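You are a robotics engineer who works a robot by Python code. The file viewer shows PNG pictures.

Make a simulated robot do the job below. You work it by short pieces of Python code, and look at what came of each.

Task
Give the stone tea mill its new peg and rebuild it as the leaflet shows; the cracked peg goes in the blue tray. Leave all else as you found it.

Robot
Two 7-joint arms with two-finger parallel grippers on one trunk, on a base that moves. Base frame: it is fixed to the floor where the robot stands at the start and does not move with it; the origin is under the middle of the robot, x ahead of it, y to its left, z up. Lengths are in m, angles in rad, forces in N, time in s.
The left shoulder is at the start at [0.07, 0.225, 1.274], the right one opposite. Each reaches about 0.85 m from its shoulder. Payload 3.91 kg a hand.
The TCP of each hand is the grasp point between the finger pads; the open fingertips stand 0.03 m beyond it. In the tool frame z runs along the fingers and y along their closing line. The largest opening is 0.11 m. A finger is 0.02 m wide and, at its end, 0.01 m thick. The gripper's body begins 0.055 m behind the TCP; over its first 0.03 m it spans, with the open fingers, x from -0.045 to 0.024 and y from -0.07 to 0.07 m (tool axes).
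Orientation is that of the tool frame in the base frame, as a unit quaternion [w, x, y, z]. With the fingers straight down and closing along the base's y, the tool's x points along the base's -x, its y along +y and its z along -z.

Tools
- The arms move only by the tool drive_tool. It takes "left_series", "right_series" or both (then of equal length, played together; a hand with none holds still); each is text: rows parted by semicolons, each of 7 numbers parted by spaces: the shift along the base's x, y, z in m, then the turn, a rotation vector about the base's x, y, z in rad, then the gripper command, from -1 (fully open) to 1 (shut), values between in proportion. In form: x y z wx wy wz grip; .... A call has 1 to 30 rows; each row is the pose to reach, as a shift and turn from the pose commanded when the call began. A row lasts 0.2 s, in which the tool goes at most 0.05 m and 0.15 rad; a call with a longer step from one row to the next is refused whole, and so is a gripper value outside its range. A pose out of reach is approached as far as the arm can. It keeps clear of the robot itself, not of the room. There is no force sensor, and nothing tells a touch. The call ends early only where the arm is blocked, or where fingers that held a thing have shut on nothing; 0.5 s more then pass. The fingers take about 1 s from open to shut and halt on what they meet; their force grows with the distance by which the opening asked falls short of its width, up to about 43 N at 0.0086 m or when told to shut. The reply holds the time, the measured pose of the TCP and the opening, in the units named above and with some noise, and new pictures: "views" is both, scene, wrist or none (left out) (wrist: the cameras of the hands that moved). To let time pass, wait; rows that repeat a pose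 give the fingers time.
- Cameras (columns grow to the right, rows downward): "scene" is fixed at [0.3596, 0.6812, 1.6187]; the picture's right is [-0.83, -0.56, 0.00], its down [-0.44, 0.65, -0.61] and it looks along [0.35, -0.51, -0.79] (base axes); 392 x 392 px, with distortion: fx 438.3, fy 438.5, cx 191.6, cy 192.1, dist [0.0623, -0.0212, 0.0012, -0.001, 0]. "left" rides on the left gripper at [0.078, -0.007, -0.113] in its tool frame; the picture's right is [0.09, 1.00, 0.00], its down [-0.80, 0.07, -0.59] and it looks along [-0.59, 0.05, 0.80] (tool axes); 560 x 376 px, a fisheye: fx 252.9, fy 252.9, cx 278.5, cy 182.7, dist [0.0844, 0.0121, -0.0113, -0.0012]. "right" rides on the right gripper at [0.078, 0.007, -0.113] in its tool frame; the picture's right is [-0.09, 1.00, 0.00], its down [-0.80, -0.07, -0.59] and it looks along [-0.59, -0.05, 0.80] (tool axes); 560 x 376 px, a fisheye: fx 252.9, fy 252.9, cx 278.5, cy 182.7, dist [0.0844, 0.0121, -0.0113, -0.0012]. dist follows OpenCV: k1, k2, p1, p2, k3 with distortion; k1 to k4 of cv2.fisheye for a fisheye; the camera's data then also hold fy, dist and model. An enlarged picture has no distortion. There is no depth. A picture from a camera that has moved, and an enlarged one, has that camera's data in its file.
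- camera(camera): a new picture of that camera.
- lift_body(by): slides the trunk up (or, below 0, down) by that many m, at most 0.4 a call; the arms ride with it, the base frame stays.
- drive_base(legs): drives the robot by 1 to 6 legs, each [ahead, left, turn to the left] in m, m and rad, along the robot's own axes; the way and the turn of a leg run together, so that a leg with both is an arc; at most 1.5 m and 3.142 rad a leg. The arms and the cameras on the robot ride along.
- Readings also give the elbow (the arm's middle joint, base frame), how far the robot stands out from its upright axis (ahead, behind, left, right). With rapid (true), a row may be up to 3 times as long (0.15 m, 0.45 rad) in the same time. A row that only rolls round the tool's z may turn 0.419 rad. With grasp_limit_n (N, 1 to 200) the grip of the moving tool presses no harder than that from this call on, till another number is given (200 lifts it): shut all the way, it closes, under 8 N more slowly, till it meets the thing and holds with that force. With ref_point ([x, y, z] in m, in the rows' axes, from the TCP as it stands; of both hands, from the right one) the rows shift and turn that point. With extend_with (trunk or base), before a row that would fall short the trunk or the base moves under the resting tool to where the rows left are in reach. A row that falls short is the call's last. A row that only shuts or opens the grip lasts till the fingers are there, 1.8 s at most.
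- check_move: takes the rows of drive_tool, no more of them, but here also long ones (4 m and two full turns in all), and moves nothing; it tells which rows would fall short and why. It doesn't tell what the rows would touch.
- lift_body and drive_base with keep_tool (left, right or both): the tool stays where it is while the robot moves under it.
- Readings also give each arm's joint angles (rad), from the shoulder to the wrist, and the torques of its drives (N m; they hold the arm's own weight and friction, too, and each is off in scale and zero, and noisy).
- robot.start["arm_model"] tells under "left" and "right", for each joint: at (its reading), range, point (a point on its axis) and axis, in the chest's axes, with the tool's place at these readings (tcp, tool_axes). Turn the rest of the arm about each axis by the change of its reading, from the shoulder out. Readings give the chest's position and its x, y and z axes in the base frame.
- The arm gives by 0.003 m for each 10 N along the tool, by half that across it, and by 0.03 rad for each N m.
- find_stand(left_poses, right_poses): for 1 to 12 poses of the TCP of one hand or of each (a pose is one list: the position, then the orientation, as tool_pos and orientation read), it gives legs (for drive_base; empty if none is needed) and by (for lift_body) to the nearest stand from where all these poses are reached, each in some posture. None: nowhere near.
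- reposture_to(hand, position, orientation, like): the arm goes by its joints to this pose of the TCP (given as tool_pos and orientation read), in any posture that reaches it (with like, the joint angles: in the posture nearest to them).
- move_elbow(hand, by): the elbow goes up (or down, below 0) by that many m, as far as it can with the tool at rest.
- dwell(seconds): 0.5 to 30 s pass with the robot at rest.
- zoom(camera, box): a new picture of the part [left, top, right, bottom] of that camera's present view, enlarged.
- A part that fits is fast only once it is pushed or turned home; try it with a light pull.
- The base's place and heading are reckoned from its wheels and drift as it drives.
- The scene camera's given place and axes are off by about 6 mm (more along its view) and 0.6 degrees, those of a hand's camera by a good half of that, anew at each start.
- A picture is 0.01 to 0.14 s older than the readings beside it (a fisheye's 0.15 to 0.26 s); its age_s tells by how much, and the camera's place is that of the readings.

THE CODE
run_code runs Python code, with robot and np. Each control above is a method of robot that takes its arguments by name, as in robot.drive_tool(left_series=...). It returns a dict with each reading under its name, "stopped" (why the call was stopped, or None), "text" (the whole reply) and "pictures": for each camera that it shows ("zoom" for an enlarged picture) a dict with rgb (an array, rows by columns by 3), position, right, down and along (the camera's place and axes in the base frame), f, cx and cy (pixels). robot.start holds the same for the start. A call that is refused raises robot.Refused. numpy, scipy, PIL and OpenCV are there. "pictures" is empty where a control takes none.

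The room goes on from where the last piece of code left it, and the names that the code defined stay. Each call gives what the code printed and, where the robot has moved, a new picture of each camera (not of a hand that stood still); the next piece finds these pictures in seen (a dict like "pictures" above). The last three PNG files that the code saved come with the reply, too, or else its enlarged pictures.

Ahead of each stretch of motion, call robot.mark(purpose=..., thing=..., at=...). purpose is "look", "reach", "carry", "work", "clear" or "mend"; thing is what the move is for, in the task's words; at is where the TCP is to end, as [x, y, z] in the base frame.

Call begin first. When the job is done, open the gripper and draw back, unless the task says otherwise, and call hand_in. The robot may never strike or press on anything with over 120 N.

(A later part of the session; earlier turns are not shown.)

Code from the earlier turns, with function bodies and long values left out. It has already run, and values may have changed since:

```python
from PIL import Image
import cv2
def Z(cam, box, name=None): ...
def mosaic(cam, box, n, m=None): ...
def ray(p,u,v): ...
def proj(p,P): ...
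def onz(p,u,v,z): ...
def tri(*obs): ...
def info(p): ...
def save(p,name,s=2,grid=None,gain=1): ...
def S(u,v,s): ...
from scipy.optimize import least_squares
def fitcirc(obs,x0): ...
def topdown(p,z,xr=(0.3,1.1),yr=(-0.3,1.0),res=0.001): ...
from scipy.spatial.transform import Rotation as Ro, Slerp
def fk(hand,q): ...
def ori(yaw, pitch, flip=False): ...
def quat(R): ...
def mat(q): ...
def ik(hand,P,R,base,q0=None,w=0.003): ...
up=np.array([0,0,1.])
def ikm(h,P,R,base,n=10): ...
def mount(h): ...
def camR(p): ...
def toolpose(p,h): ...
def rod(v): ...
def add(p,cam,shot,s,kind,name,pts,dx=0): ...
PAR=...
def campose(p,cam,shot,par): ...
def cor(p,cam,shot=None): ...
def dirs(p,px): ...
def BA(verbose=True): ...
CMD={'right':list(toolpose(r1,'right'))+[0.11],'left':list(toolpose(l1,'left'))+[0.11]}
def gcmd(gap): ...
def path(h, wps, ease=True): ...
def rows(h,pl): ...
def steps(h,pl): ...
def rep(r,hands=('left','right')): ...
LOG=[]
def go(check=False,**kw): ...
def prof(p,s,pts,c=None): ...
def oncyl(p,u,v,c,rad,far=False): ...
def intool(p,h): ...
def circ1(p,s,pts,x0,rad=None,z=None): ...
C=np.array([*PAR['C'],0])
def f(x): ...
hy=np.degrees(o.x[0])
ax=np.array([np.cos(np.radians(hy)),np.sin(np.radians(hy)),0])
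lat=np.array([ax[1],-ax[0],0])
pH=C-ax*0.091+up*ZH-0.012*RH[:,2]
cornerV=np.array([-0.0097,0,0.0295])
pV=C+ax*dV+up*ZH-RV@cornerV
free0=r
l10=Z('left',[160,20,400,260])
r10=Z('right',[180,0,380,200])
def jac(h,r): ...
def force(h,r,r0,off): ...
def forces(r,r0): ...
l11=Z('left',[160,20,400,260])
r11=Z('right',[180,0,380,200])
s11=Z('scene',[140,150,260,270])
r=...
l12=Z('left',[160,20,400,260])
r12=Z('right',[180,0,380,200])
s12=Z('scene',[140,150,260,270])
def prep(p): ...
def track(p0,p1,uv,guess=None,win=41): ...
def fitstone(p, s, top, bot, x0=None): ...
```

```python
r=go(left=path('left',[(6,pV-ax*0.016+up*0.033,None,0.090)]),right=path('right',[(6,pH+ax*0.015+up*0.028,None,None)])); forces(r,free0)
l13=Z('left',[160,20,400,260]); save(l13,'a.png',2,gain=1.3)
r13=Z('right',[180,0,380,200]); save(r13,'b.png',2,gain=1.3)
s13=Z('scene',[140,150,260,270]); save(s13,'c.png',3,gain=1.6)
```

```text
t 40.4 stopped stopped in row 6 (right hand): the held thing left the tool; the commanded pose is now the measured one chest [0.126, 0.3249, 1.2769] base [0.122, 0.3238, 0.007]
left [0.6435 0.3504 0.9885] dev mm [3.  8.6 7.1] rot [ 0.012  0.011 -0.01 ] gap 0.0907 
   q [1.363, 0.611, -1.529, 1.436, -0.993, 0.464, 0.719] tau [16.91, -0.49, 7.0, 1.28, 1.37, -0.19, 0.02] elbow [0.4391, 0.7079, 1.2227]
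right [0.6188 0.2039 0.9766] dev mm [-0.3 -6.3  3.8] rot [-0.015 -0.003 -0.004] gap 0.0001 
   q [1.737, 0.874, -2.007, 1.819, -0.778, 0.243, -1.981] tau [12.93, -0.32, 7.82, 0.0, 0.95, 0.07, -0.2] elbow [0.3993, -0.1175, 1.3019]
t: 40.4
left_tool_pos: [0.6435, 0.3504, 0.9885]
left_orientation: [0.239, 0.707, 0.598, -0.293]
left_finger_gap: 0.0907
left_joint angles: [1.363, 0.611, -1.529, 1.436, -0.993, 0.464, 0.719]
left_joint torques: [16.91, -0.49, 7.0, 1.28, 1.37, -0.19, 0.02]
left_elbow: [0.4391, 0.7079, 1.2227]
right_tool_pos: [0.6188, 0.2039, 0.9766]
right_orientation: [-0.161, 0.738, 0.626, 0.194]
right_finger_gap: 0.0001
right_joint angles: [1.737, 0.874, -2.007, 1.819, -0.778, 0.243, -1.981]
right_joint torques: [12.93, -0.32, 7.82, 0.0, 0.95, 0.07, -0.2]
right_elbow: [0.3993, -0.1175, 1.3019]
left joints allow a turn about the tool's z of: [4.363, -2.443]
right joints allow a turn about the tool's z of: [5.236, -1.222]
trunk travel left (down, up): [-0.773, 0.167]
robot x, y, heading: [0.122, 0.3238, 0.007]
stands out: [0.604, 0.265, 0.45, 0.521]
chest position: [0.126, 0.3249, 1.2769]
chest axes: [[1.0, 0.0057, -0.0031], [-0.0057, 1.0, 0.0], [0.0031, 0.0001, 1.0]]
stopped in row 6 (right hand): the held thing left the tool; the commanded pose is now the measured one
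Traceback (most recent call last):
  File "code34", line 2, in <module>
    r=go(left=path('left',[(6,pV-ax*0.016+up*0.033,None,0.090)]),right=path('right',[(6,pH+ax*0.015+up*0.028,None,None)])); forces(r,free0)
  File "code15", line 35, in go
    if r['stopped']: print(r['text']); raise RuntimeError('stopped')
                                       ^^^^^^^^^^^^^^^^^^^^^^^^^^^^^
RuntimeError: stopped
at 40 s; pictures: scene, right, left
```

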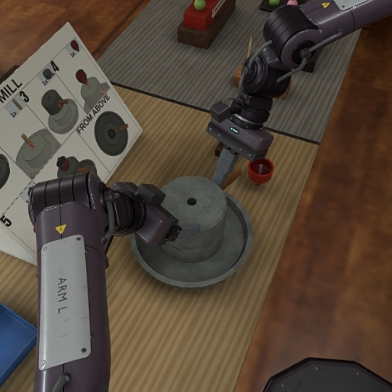

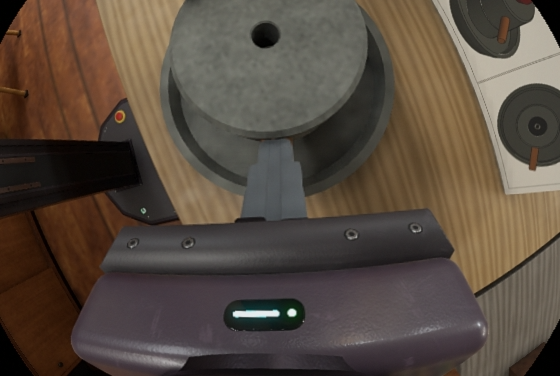

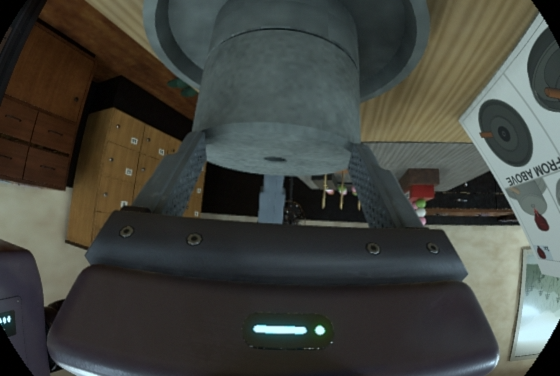

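```python
r=LOG[-1]
for h in('left','right'): CMD[h]=[np.array(r[h+'_tool_pos']),mat(r[h+'_orientation']),0.09 if h=='left' else 0.0]
s13=Z('scene',[140,150,260,270]); save(s13,'c.png',3,gain=1.6)
l13=Z('left',[160,0,400,240]); save(l13,'a.png',2,gain=1.3)
def relpose(p0,p1,uv,P,guess=None,win=41):
    a,ok=track(p0,p1,uv,guess,win); P=P[ok]; a=a[ok]; c=P.mean(0)
    f=lambda x:(proj(p1,(P-c)@rod(x[3:]).T+c+x[:3])-a).ravel()
    o=least_squares(f,np.zeros(6),x_scale=.001,loss='soft_l1',f_scale=.3)
    R=rod(o.x[3:]); return R,c+o.x[:3]-R@c,ok.sum(),np.median(np.abs(o.fun))
# stone in the right tool frame
uv=np.array([(u,v) for u in range(30,520,25) for v in range(75,300,22)],float)
for a,b in((r10,r11),(r11,r12)):
    Pw=np.array([onz(cor(a,'right'),u,v,0.9647) for u,v in uv]); m=np.linalg.norm((Pw-C)[:,:2],axis=1)<0.055
    tp,tR=toolpose(a,'right'); Pt=(Pw[m]-tp)@tR
    R,t,n,e=relpose(intool(a,'right'),intool(b,'right'),uv[m],Pt); g=np.array([0,0,.012])
    print('right: rot',Ro.from_matrix(R).as_rotvec(),'slip at grip (lat,ax,z)',(tR@(R@g+t-g))@np.stack([lat,ax,up],1),n,e)
uv=np.array([(u,v) for u in range(150,400,15) for v in range(255,400,15)],float)
for a,b in((l10,l11),(l11,l12)):
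    Pw=np.array([oncyl(cor(a,'left'),u,v,C,0.065) for u,v in uv]); tp,tR=toolpose(a,'left'); Pt=(Pw-tp)@tR
    R,t,n,e=relpose(intool(a,'left'),intool(b,'left'),uv,Pt,uv+([-2,5] if a is l10 else [0,-10])); g=cornerV
    print('left: rot',Ro.from_matrix(R).as_rotvec(),'slip at grip (lat,ax,z)',(tR@(R@g+t-g))@np.stack([lat,ax,up],1),n,e)
def overlay(p,name,circs,s=2,gain=1.4):
    im=cv2.resize(np.clip(p['rgb']*float(gain),0,255).astype(np.uint8),None,fx=s,fy=s,interpolation=cv2.INTER_CUBIC); th=np.linspace(0,2*np.pi,120)
    for c,rad in circs:
        for u,v in (proj(p,np.array(c)+rad*np.stack([np.cos(th),np.sin(th),0*th],1))+.5)*s-.5:
            if abs(u)<5000 and abs(v)<5000: cv2.circle(im,(int(round(u)),int(round(v))),1,(255,255,0),-1)
    Image.fromarray(im).save(name)
STAT=[(C+up*PAR[k][0],PAR[k][1]) for k in('c_seam','c_bot','c_rim')]
overlay(cor(l12,'left'),'b.png',STAT+[(C+up*0.9608,0.065)])
```

```text
right: rot [-0.0024 -0.0011  0.0005] slip at grip (lat,ax,z) [-0.001  -0.0005  0.0006] 173 0.11734656072604821
right: rot [-0.0078  0.0098 -0.0028] slip at grip (lat,ax,z) [ 0.     -0.0011 -0.0001] 179 0.14296553231548614
left: rot [-0.0017 -0.0269  0.0075] slip at grip (lat,ax,z) [ 0.0001 -0.0045  0.0009] 123 0.3688240226962023
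left: rot [ 0.0132 -0.0775  0.0154] slip at grip (lat,ax,z) [ 0.0003 -0.0001 -0.0022] 127 0.34580670215375164
at 40 s; pictures: c.png, a.png, b.png
```

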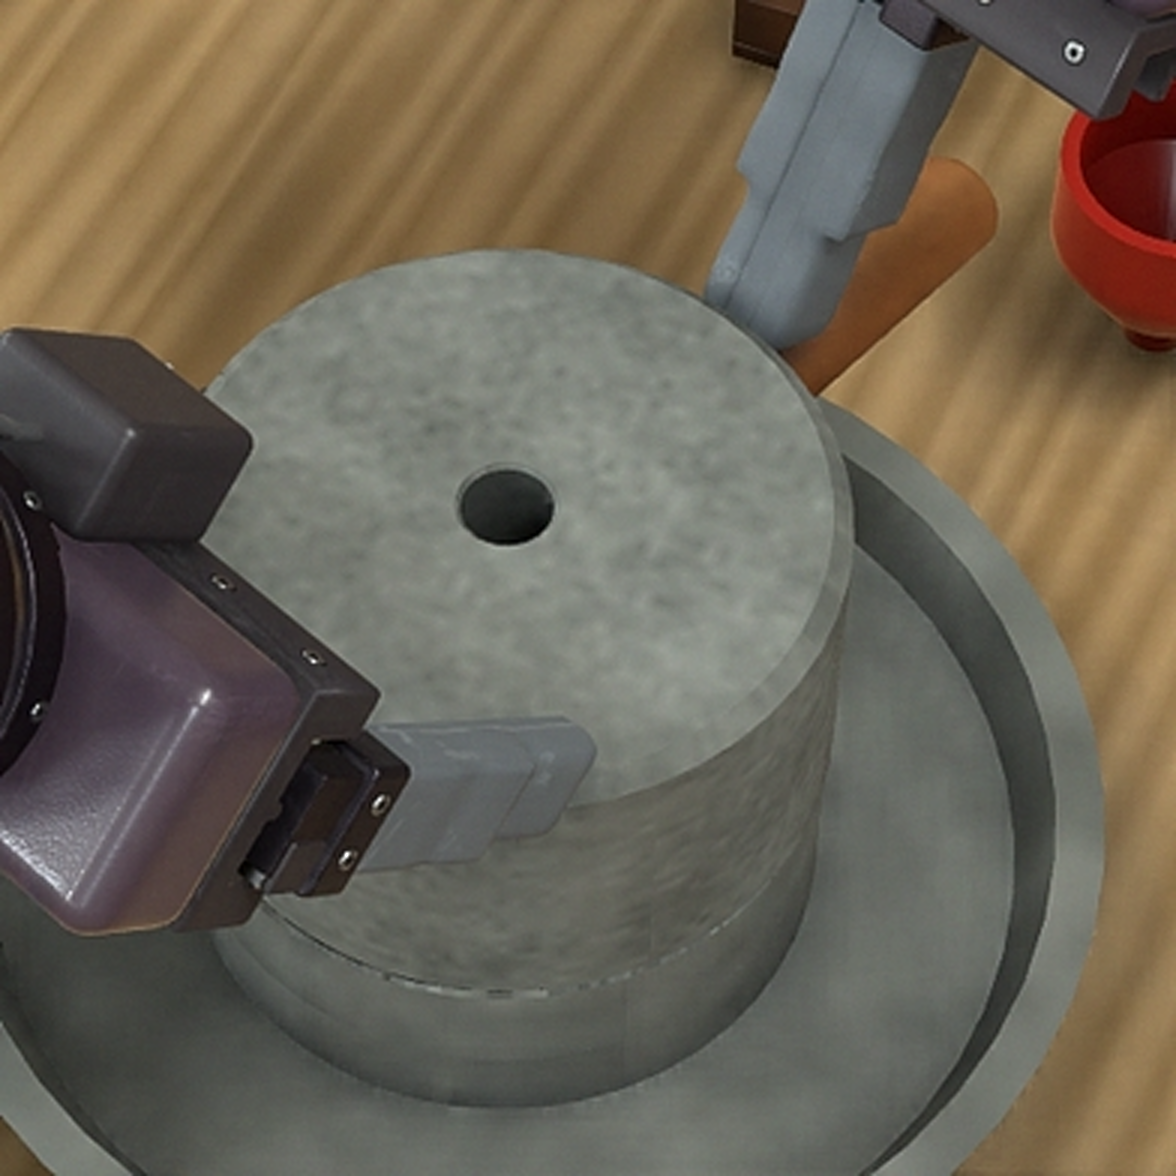

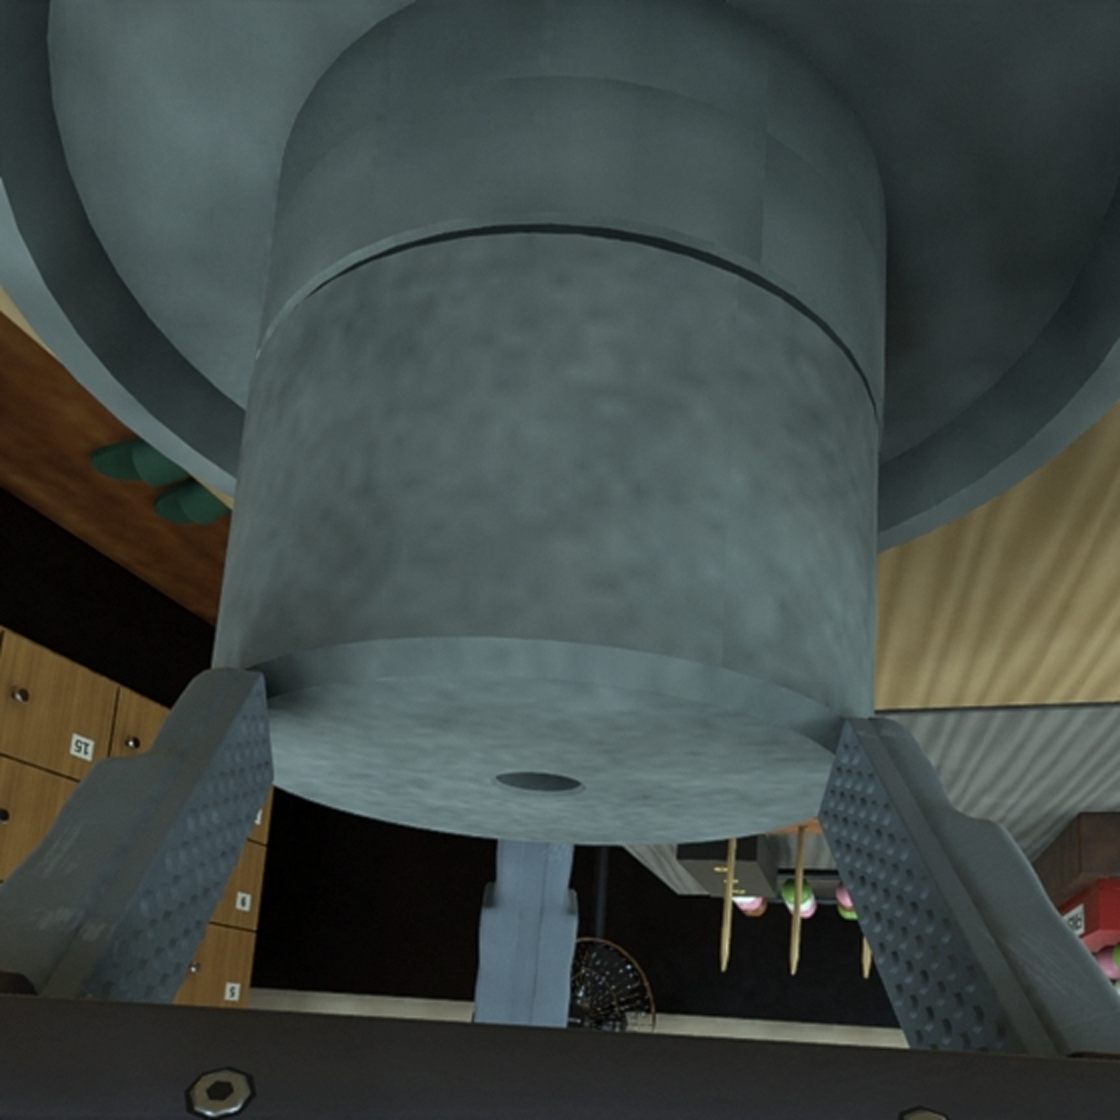

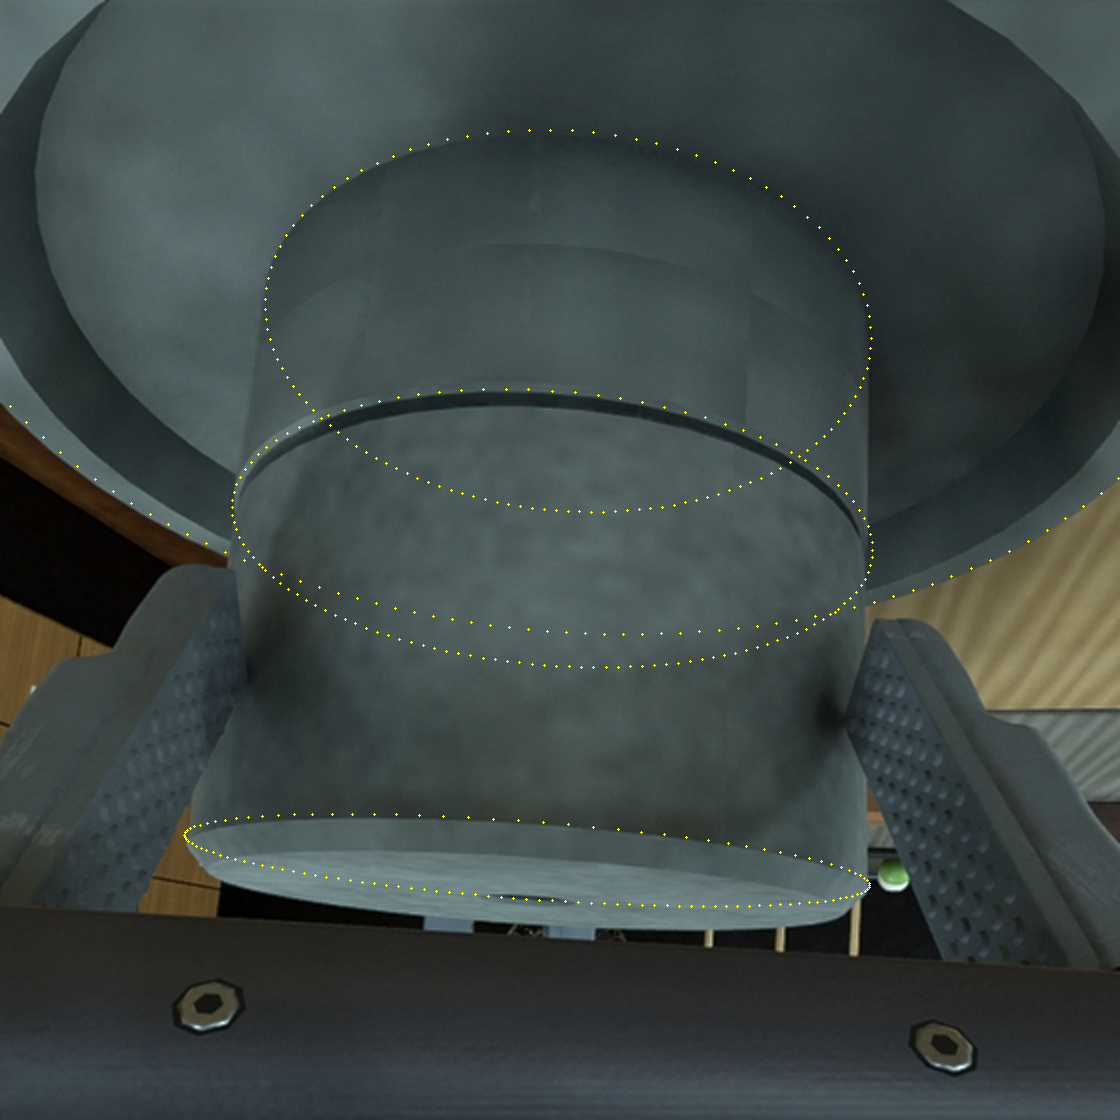

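```python
C2=C+[-0.0007,-0.0005,0]
cornerH=np.array([0.0097,0,0.0295])
RH=ori(hy,44,1); RV=ori(hy-180,36)
kH=C2-ax*0.0640+up*0.9245; kV=C2+ax*0.0350+up*0.942      # where the fingertip corners touch
pH=kH-RH@cornerH; pV=kV-RV@cornerV
pl,pr=CMD['left'][0],CMD['right'][0]
L=path('left',[(1,pl+ax*0.002+up*0.001,None,0.11),(4,pl+ax*0.012,None,None),(9,pV+ax*0.012+up*0.003,RV,None),(12,pV+ax*0.003,None,None)])
R_=path('right',[(1,pr-ax*0.001+up*0.001,None,0.04),(4,pr-ax*0.008+up*0.002,ori(hy,57,1),None),(9,pH-ax*0.008+up*0.004,RH,None),(12,pH-ax*0.003,None,0.028)])
robot.mark(purpose='mend',thing='upper stone of the tea mill',at=pH.tolist())
r=go(left=L,right=R_); free0=r
l14=Z('left',[160,20,400,260]); save(l14,'a.png',2,gain=1.3)
r14=Z('right',[180,0,380,200]); save(r14,'b.png',2,gain=1.3)
s14=Z('scene',[140,150,260,270]); save(s14,'c.png',3,gain=1.6)
```

```text
t 43.1 stopped None chest [0.1269, 0.3236, 1.2759] base [0.1221, 0.3238, 0.007]
left [0.6429 0.3547 0.9517] dev mm [ 0.5 -2.6  0.2] rot [ 0.001 -0.003  0.004] gap 0.1099 
   q [1.216, 0.649, -1.504, 1.379, -0.857, 0.557, 0.616] tau [17.74, -0.18, 7.42, 2.23, 0.91, 0.55, 0.07] elbow [0.4252, 0.7161, 1.1889]
right [0.6179 0.1969 0.9375] dev mm [ 1.6 -0.  -0.5] rot [-0.004  0.004  0.001] gap 0.0282 
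   q [1.522, 0.998, -2.004, 1.758, -0.457, 0.372, -2.147] tau [13.56, 0.83, 8.98, 0.87, 1.27, 0.5, -0.13] elbow [0.3737, -0.1406, 1.2616]
at 43 s; pictures: scene, right, left, a.png, b.png, c.png
```

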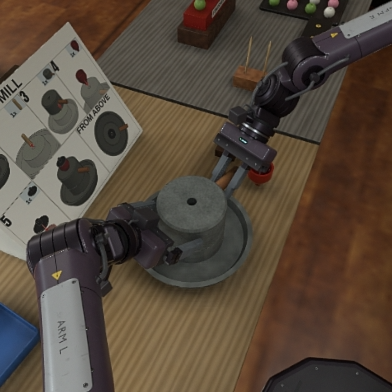

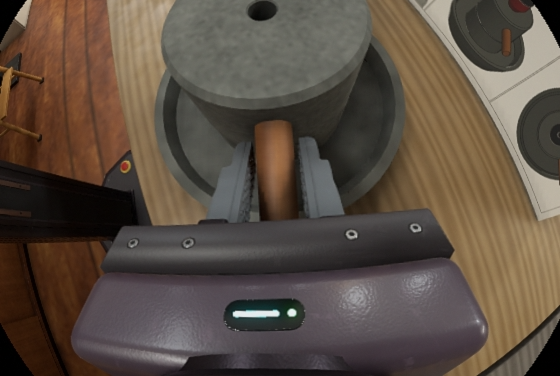

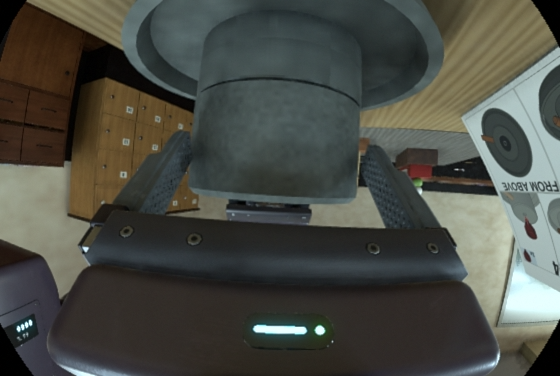

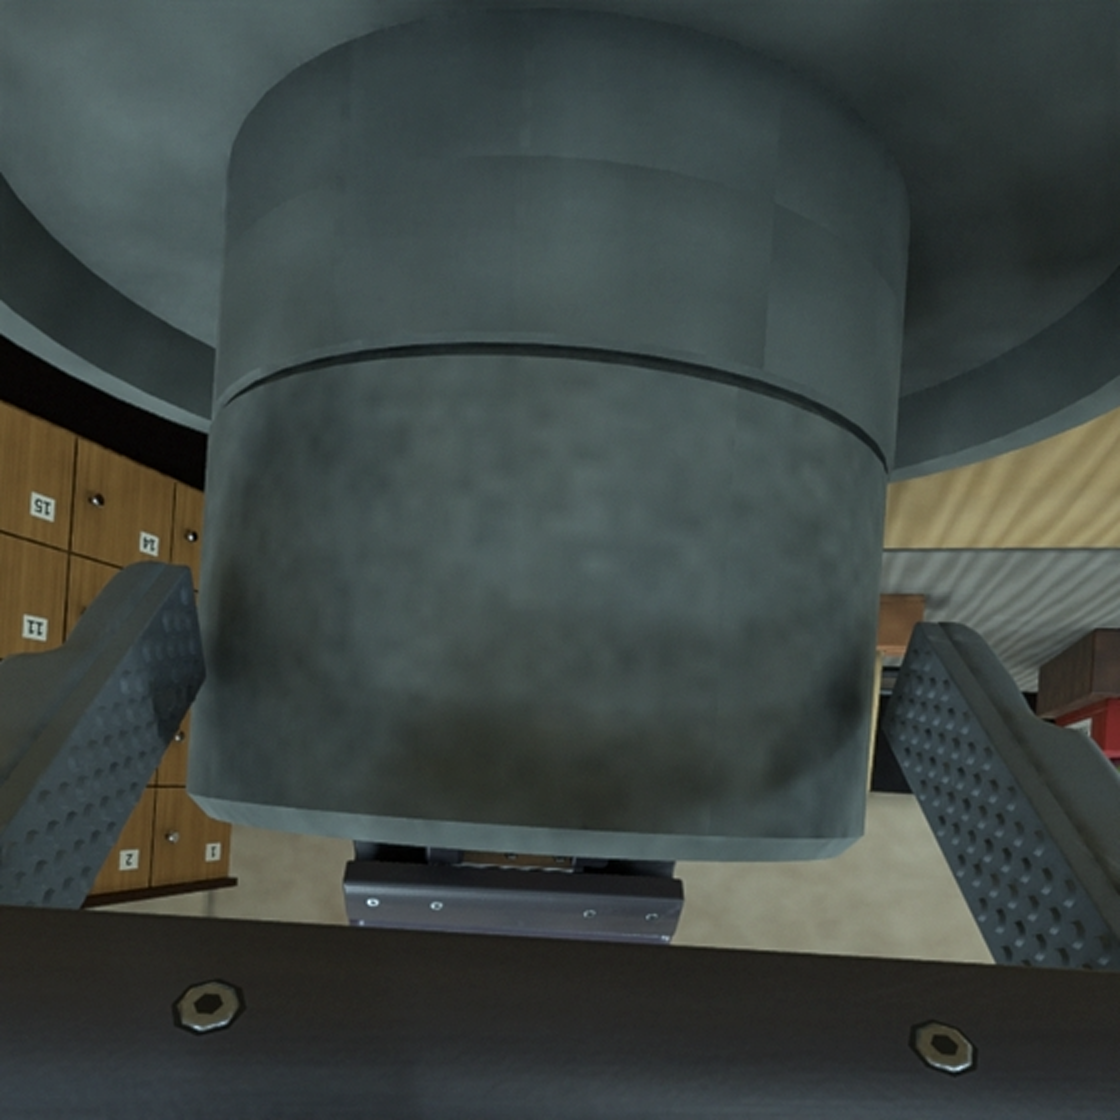

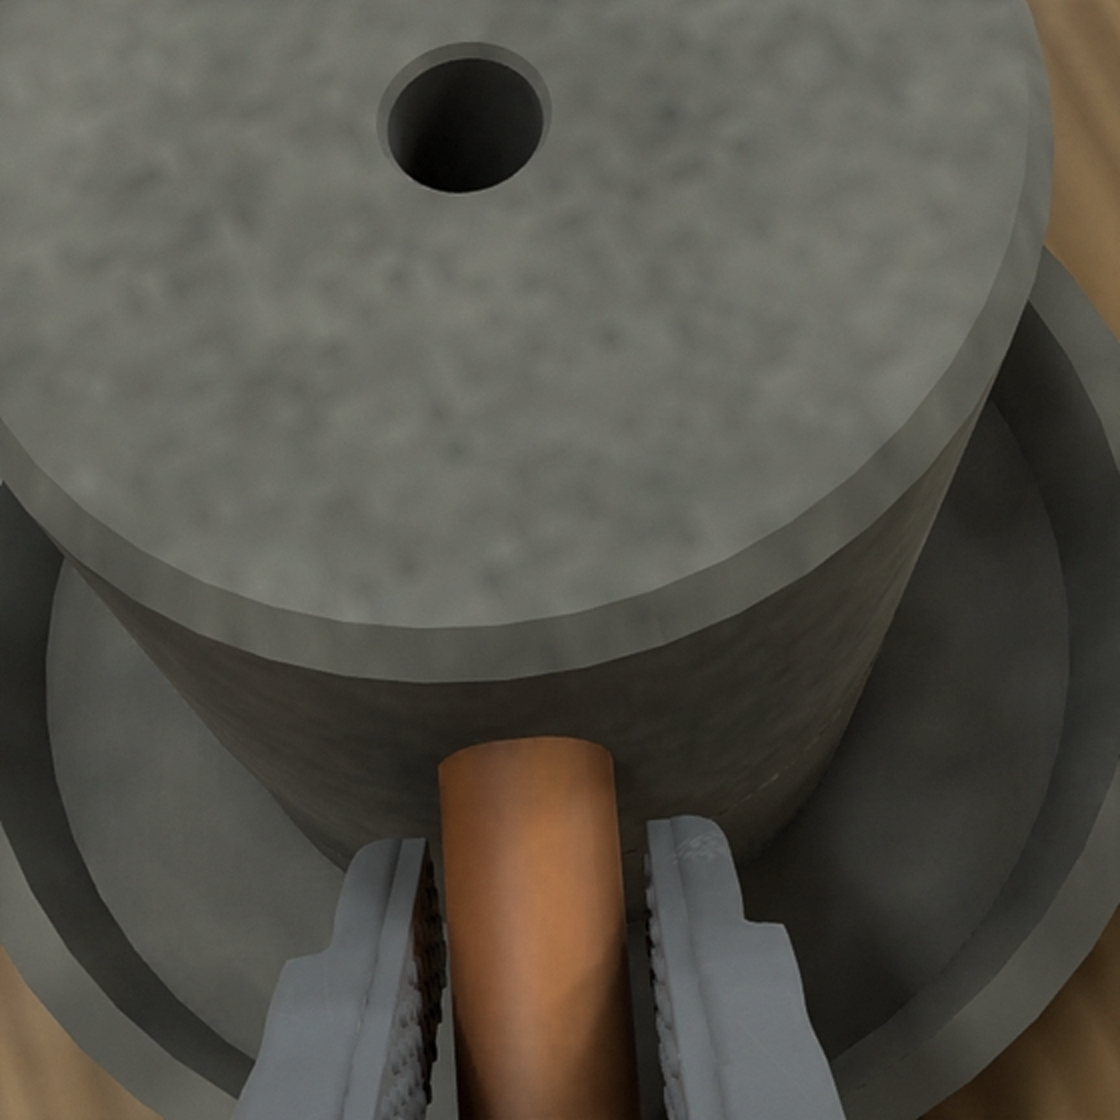

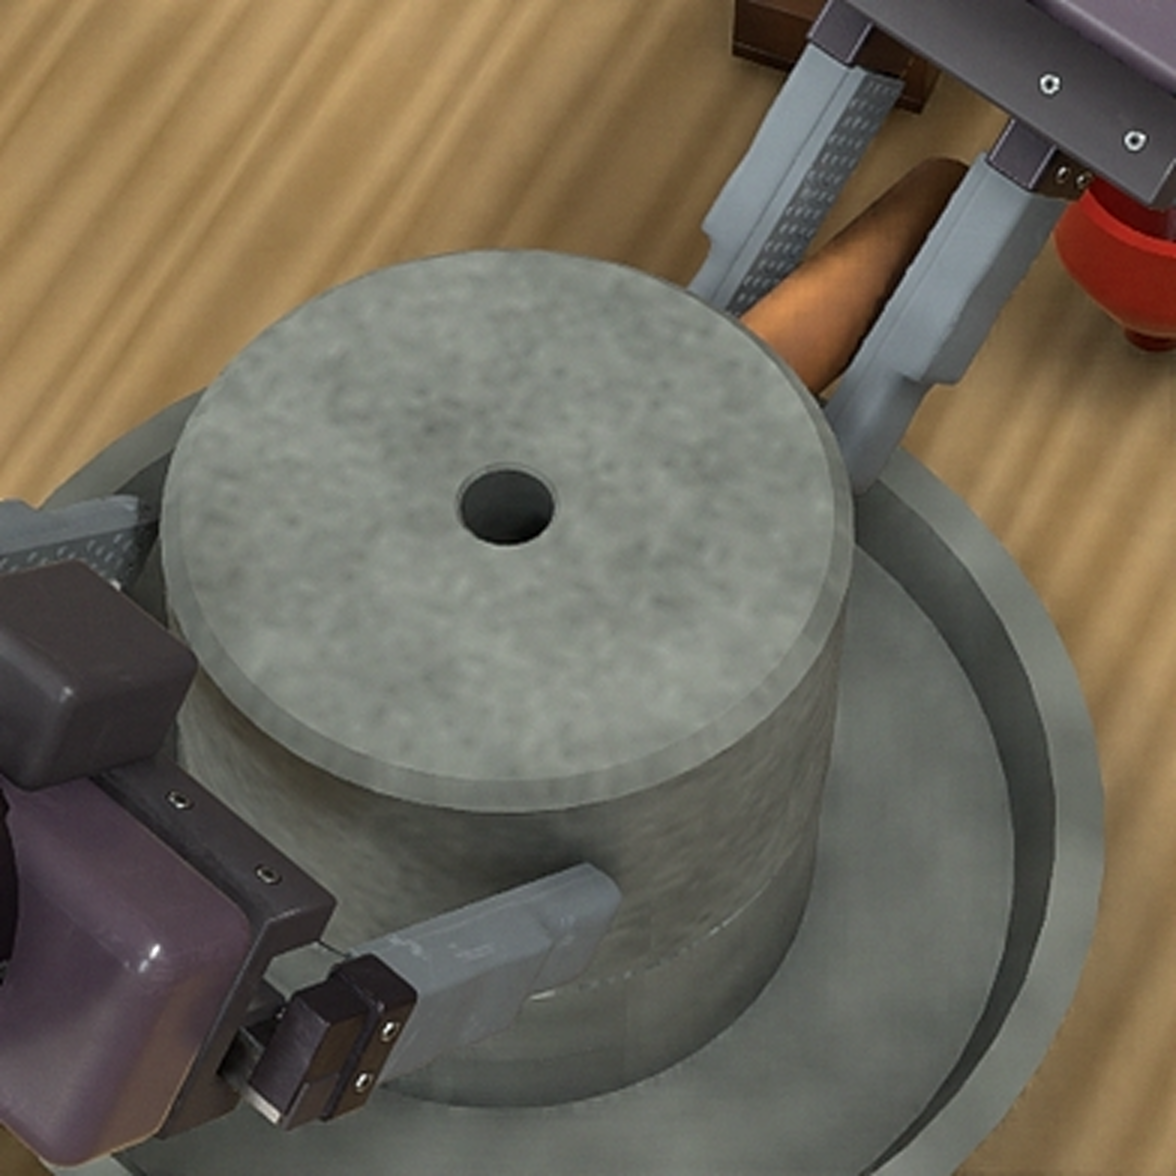

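```python
CMD['left'][0]=CMD['left'][0]+[0.0005,-0.002,0]; CMD['right'][0]=CMD['right'][0]+[0.001,0,0]
pV1=pV-lat*0.0008-ax*0.018+up*0.005; pH1=pH+ax*0.018+up*0.0045
r=go(left=path('left',[(6,pV1,None,None)]),right=path('right',[(6,pH1,None,None)])); forces(r,free0)
def tips(r):
    for h,c in(('left',cornerV),('right',cornerH)):
        k=np.array(r[h+'_tool_pos'])+mat(r[h+'_orientation'])@c; print('  tip',h,((k-C)@np.stack([lat,ax,up],1)).round(4))
tips(r)
l15=Z('left',[160,20,400,260]); save(l15,'a.png',2,gain=1.3)
r15=Z('right',[180,0,380,200]); save(r15,'b.png',2,gain=1.3)
s15=Z('scene',[140,150,260,270]); save(s15,'c.png',3,gain=1.6)
```

```text
t 44.4 stopped None chest [0.1263, 0.3231, 1.2754] base [0.1221, 0.3238, 0.007]
left [0.6411 0.3519 0.9539] dev mm [ 2.9 15.2 -2.6] rot [ 0.028 -0.003  0.004] gap 0.1098 
   q [1.223, 0.642, -1.501, 1.389, -0.873, 0.529, 0.63] tau [18.53, -16.17, 11.66, 11.56, 4.37, 3.58, 0.52] elbow [0.4287, 0.7143, 1.1926]
right [0.6167 0.2021 0.9388] dev mm [ -3.  -15.5  -3.7] rot [-0.029  0.017 -0.008] gap 0.0286 
   q [1.529, 0.977, -1.997, 1.761, -0.489, 0.346, -2.121] tau [17.36, -12.4, 18.1, 9.19, 7.38, 2.6, 0.03] elbow [0.3772, -0.1374, 1.2595]
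F(lat,ax,z) left [  2.8 -29.3   2.5] right [ 3.  33.8  1.6]
  tip left [-0.0009  0.0321  0.9436]
  tip right [-0.001  -0.0628  0.9244]
at 44 s; pictures: scene, right, left, a.png, b.png, c.png
```

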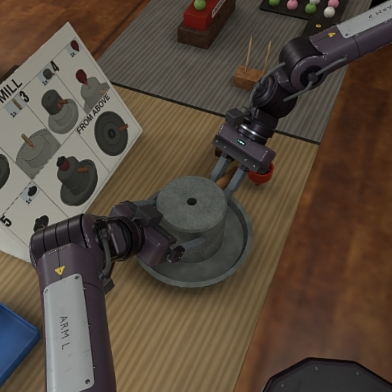

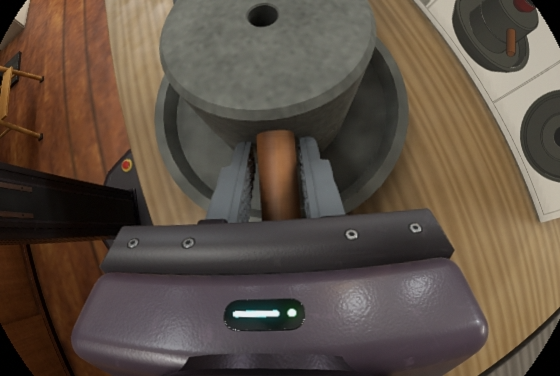

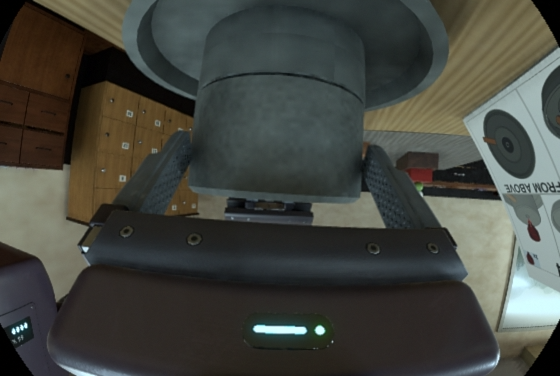

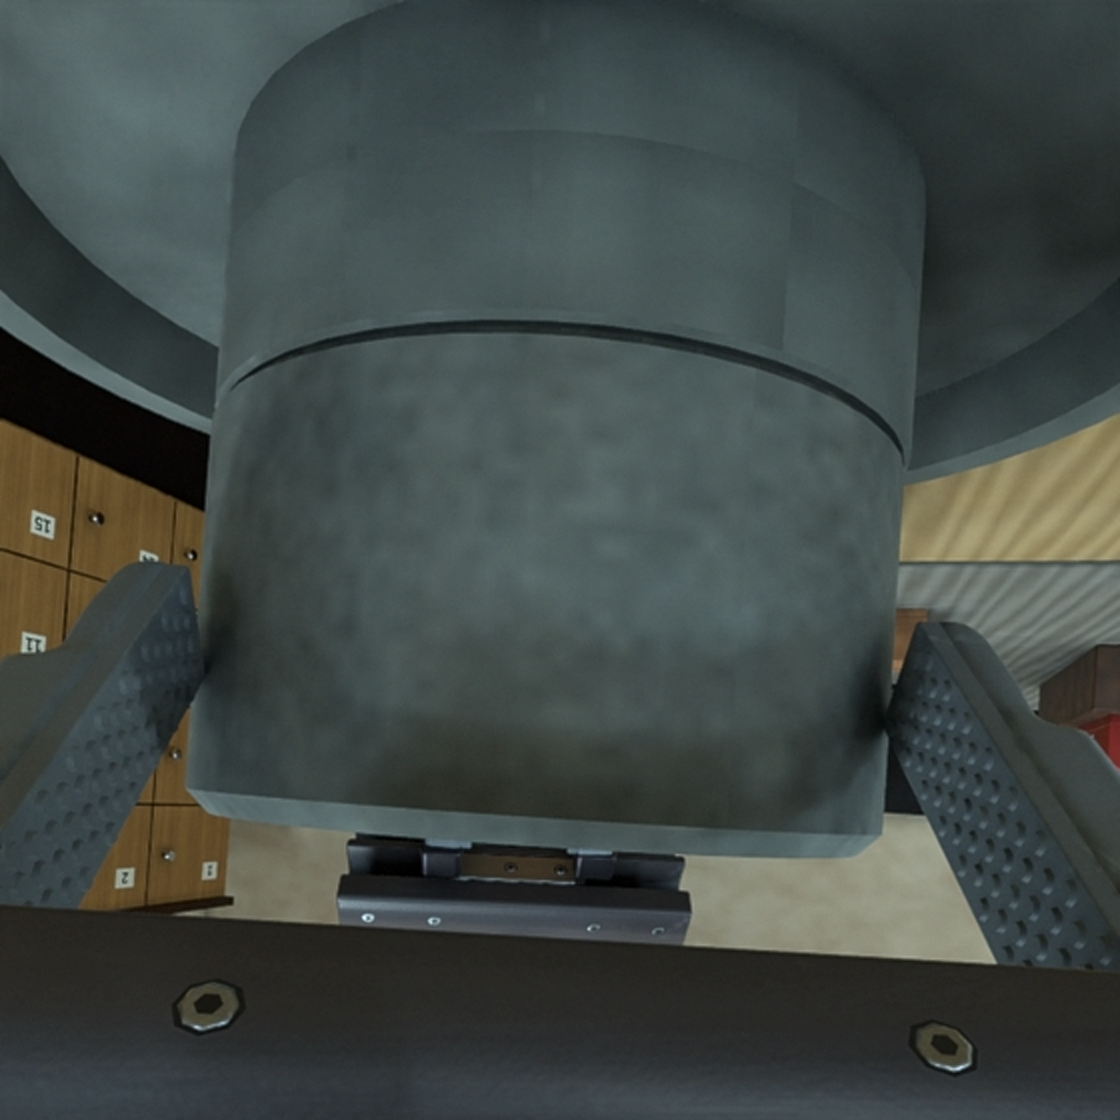

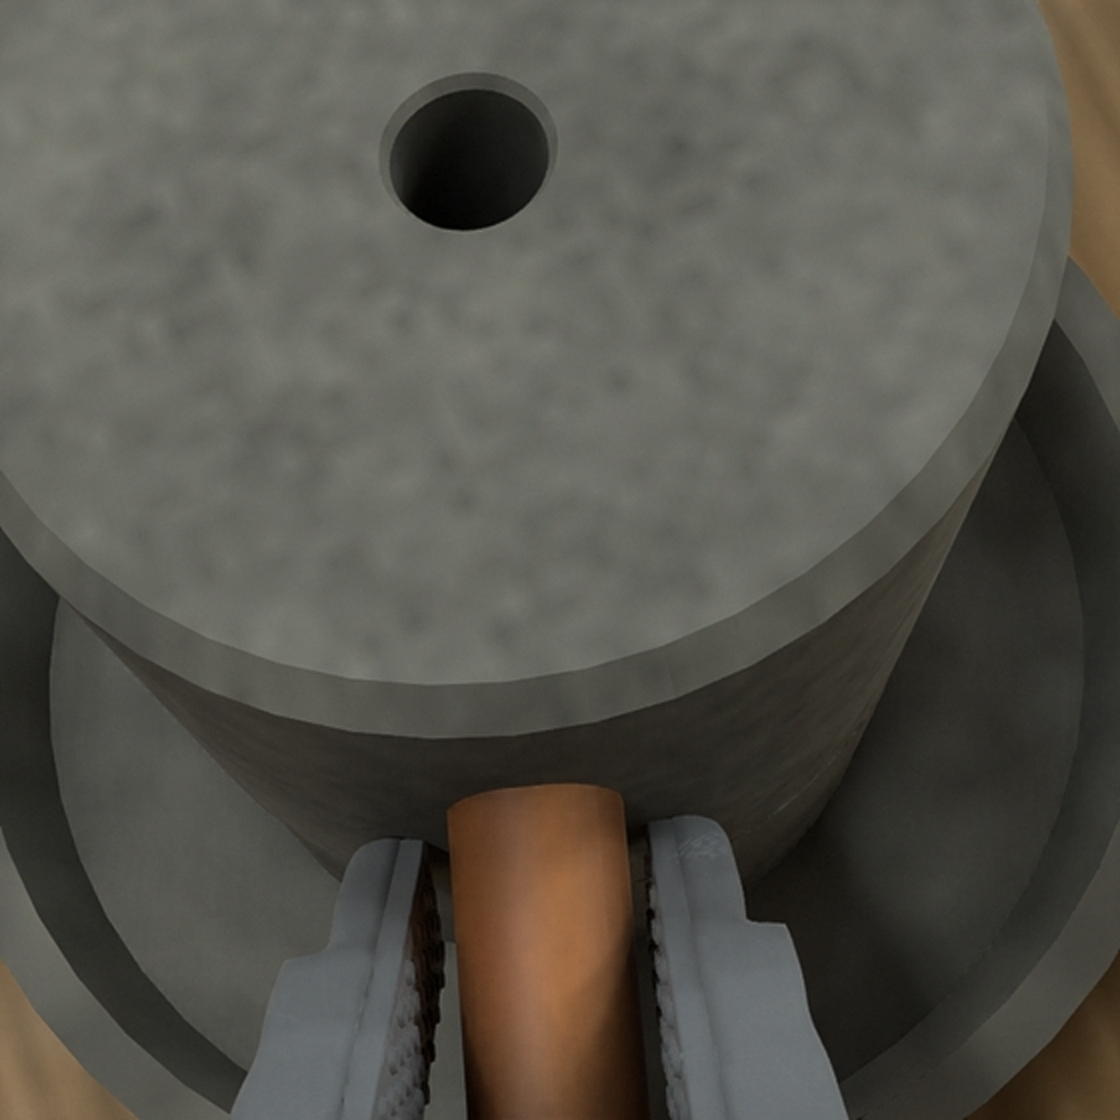

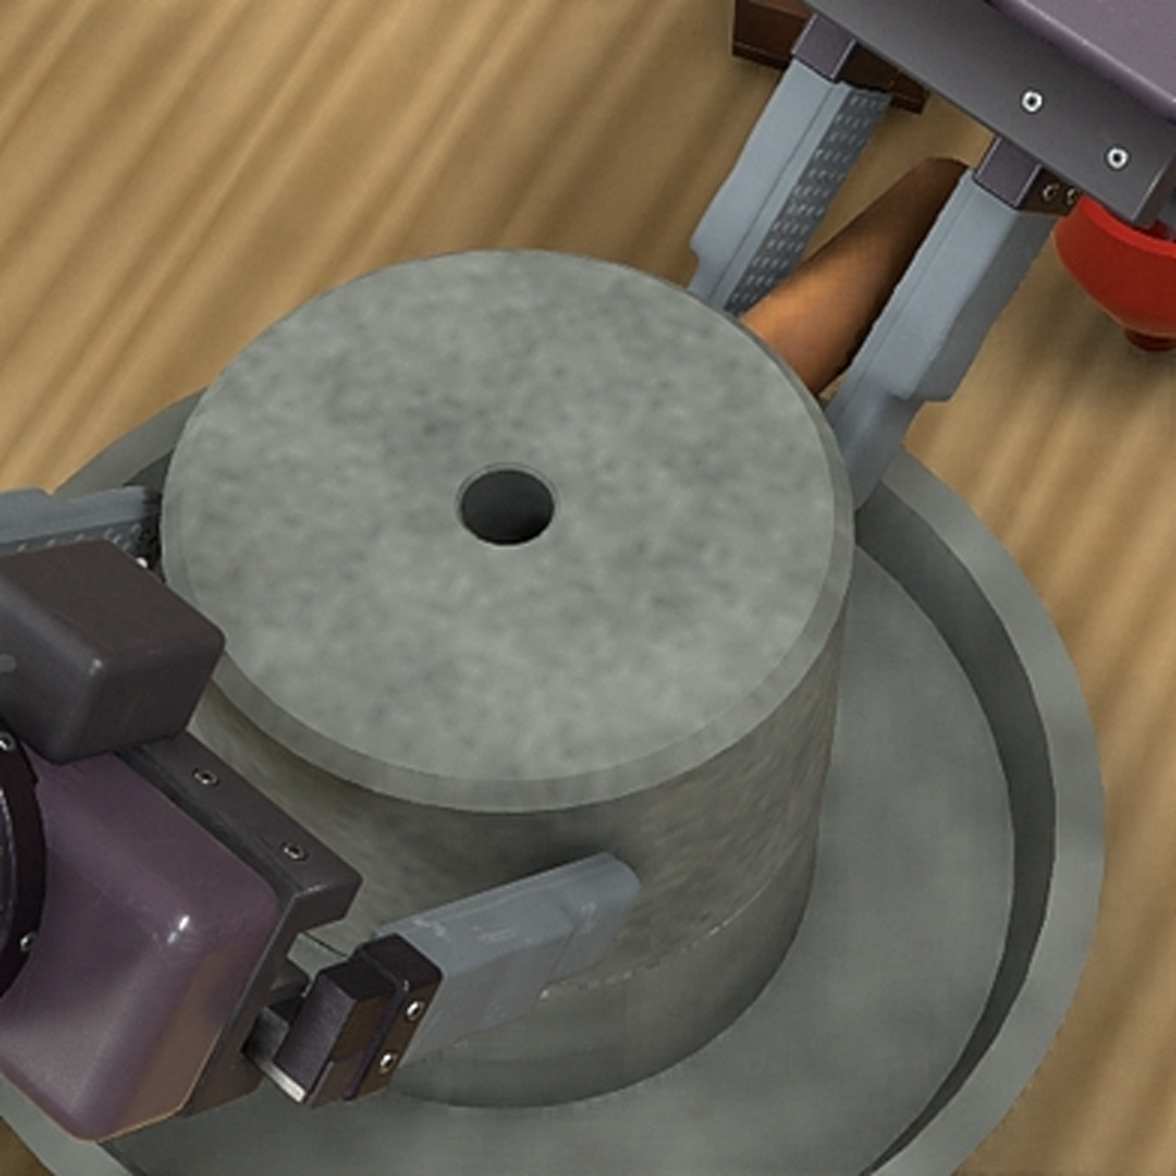

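```python
pV2=pV1-ax*0.0055+up*0.001; pH2=pH1+ax*0.0035+up*0.001
r=go(left=path('left',[(2,pV2,None,None),(3,None,None,0.101)]),right=path('right',[(2,pH2,None,0.02),(3,None,None,0.0)])); forces(r,free0); tips(r)
l16=Z('left',[160,20,400,260]); r16=Z('right',[180,0,380,200]); R16=r
RH2=rod([0.014,-0.008,0.004])@RH; dH=RH@cornerH-RH2@cornerH
pV3=pV2+up*0.003; pH3=pH2+dH+up*0.0065
robot.mark(purpose='carry',thing='upper stone of the tea mill',at=(pH+up*0.012).tolist())
r=go(left=path('left',[(6,pV3+up*0.010,None,None)]),right=path('right',[(6,pH3+up*0.010,RH2,None)])); forces(r,free0); tips(r)
l17=Z('left',[160,20,400,260]); save(l17,'a.png',2,gain=1.3)
r17=Z('right',[180,0,380,200]); save(r17,'b.png',2,gain=1.3)
s17=Z('scene',[140,150,260,270]); save(s17,'c.png',3,gain=1.6)
B3=np.stack([lat,ax,up],1)
def stonepose(a,b,c0,ztop=0.9647):
    # a: right picture with the stone level at c0; returns the stone's motion from a to b
    uv=np.array([(u,v) for u in range(30,520,25) for v in range(30,330,22)],float)
    Pw=np.array([onz(cor(a,'right'),u,v,ztop) for u,v in uv]); d=np.linalg.norm((Pw-c0)[:,:2],axis=1); m=(d<0.055)&(d>0.017)
    tp,tR=toolpose(a,'right'); R,t,n,e=relpose(intool(a,'right'),intool(b,'right'),uv[m],(Pw[m]-tp)@tR)
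    tp2,tR2=toolpose(b,'right'); Rw=tR2@R@tR.T; tw=tp2+tR2@t-Rw@tp; b0=np.array([c0[0],c0[1],ztop-0.068])
    print('in right hand: rot',Ro.from_matrix(R).as_rotvec(),'slip',(tR@(R@cornerH+t-cornerH))@B3,n,round(e,2))
    print('stone: tilt about(lat,ax,z)',Ro.from_matrix(Rw).as_rotvec()@B3,'bottom centre',Rw@b0+tw,'rel C',(Rw@b0+tw-C)@B3)
    return Rw,tw
def leftslip(a,b,c0,guess=[0,0]):
    uv=np.array([(u,v) for u in range(150,400,15) for v in range(215,380,15)],float)
    Pw=np.array([oncyl(cor(a,'left'),u,v,c0,0.065) for u,v in uv]); tp,tR=toolpose(a,'left')
    R,t,n,e=relpose(intool(a,'left'),intool(b,'left'),uv,(Pw-tp)@tR,uv+guess)
    print('in left hand: rot',Ro.from_matrix(R).as_rotvec(),'slip',(tR@(R@cornerV+t-cornerV))@B3,n,round(e,2))
stonepose(r16,r17,C2); leftslip(l16,l17,C2)
```

```text
t 45.3 stopped None chest [0.1289, 0.3241, 1.2763] base [0.1221, 0.3238, 0.007]
left [0.6415 0.3515 0.9536] dev mm [ 4.2 20.2 -3.9] rot [ 0.033 -0.005  0.005] gap 0.11 
   q [1.227, 0.641, -1.501, 1.393, -0.88, 0.522, 0.634] tau [18.64, -21.04, 13.68, 15.06, 5.83, 5.1, 0.69] elbow [0.4281, 0.7135, 1.1925]
right [0.6185 0.2007 0.9376] dev mm [ -1.7 -20.4  -5.9] rot [-0.033  0.024  0.003] gap 0.0218 
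   q [1.534, 0.974, -1.995, 1.756, -0.499, 0.356, -2.122] tau [17.0, -16.34, 20.54, 12.03, 9.28, 3.74, 0.2] elbow [0.3775, -0.134, 1.262]
F(lat,ax,z) left [  3.  -39.1   5.3] right [ 2.2 44.6  2.2]
  tip left [-0.0004  0.0318  0.9431]
  tip right [ 0.0006 -0.064   0.9231]
t 46.8 stopped None chest [0.1294, 0.3236, 1.2773] base [0.1222, 0.3238, 0.007]
left [0.6434 0.3519 0.9638] dev mm [ 6.1 20.6 -6.7] rot [ 0.042 -0.001  0.006] gap 0.1091 
   q [1.239, 0.653, -1.487, 1.422, -0.895, 0.51, 0.654] tau [20.75, -21.28, 15.38, 15.25, 6.42, 5.88, 0.69] elbow [0.4292, 0.7177, 1.1952]
right [0.6189 0.2008 0.9469] dev mm [ -1.3 -20.1 -12.7] rot [-0.048  0.033 -0.007] gap 0.0218 
   q [1.553, 0.993, -1.984, 1.784, -0.522, 0.351, -2.11] tau [22.73, -16.32, 25.6, 14.7, 11.06, 4.96, 0.08] elbow [0.3733, -0.1388, 1.2677]
F(lat,ax,z) left [  2.2 -38.7  10.3] right [-0.3 44.3 16.6]
  tip left [0.0014 0.0326 0.9531]
  tip right [ 0.0012 -0.0639  0.9323]
in right hand: rot [ 0.0024 -0.0025  0.0016] slip [-0.     -0.     -0.0001] 185 0.09
stone: tilt about(lat,ax,z) [-0.0031  0.003  -0.0022] bottom centre [0.633  0.2904 0.9068] rel C [ 0.0008 -0.0006  0.9068]
in left hand: rot [ 0.0079 -0.0066  0.0047] slip [ 0.0003 -0.0001 -0.0001] 183 0.27
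at 47 s; pictures: scene, right, left, a.png, b.png, c.png
```

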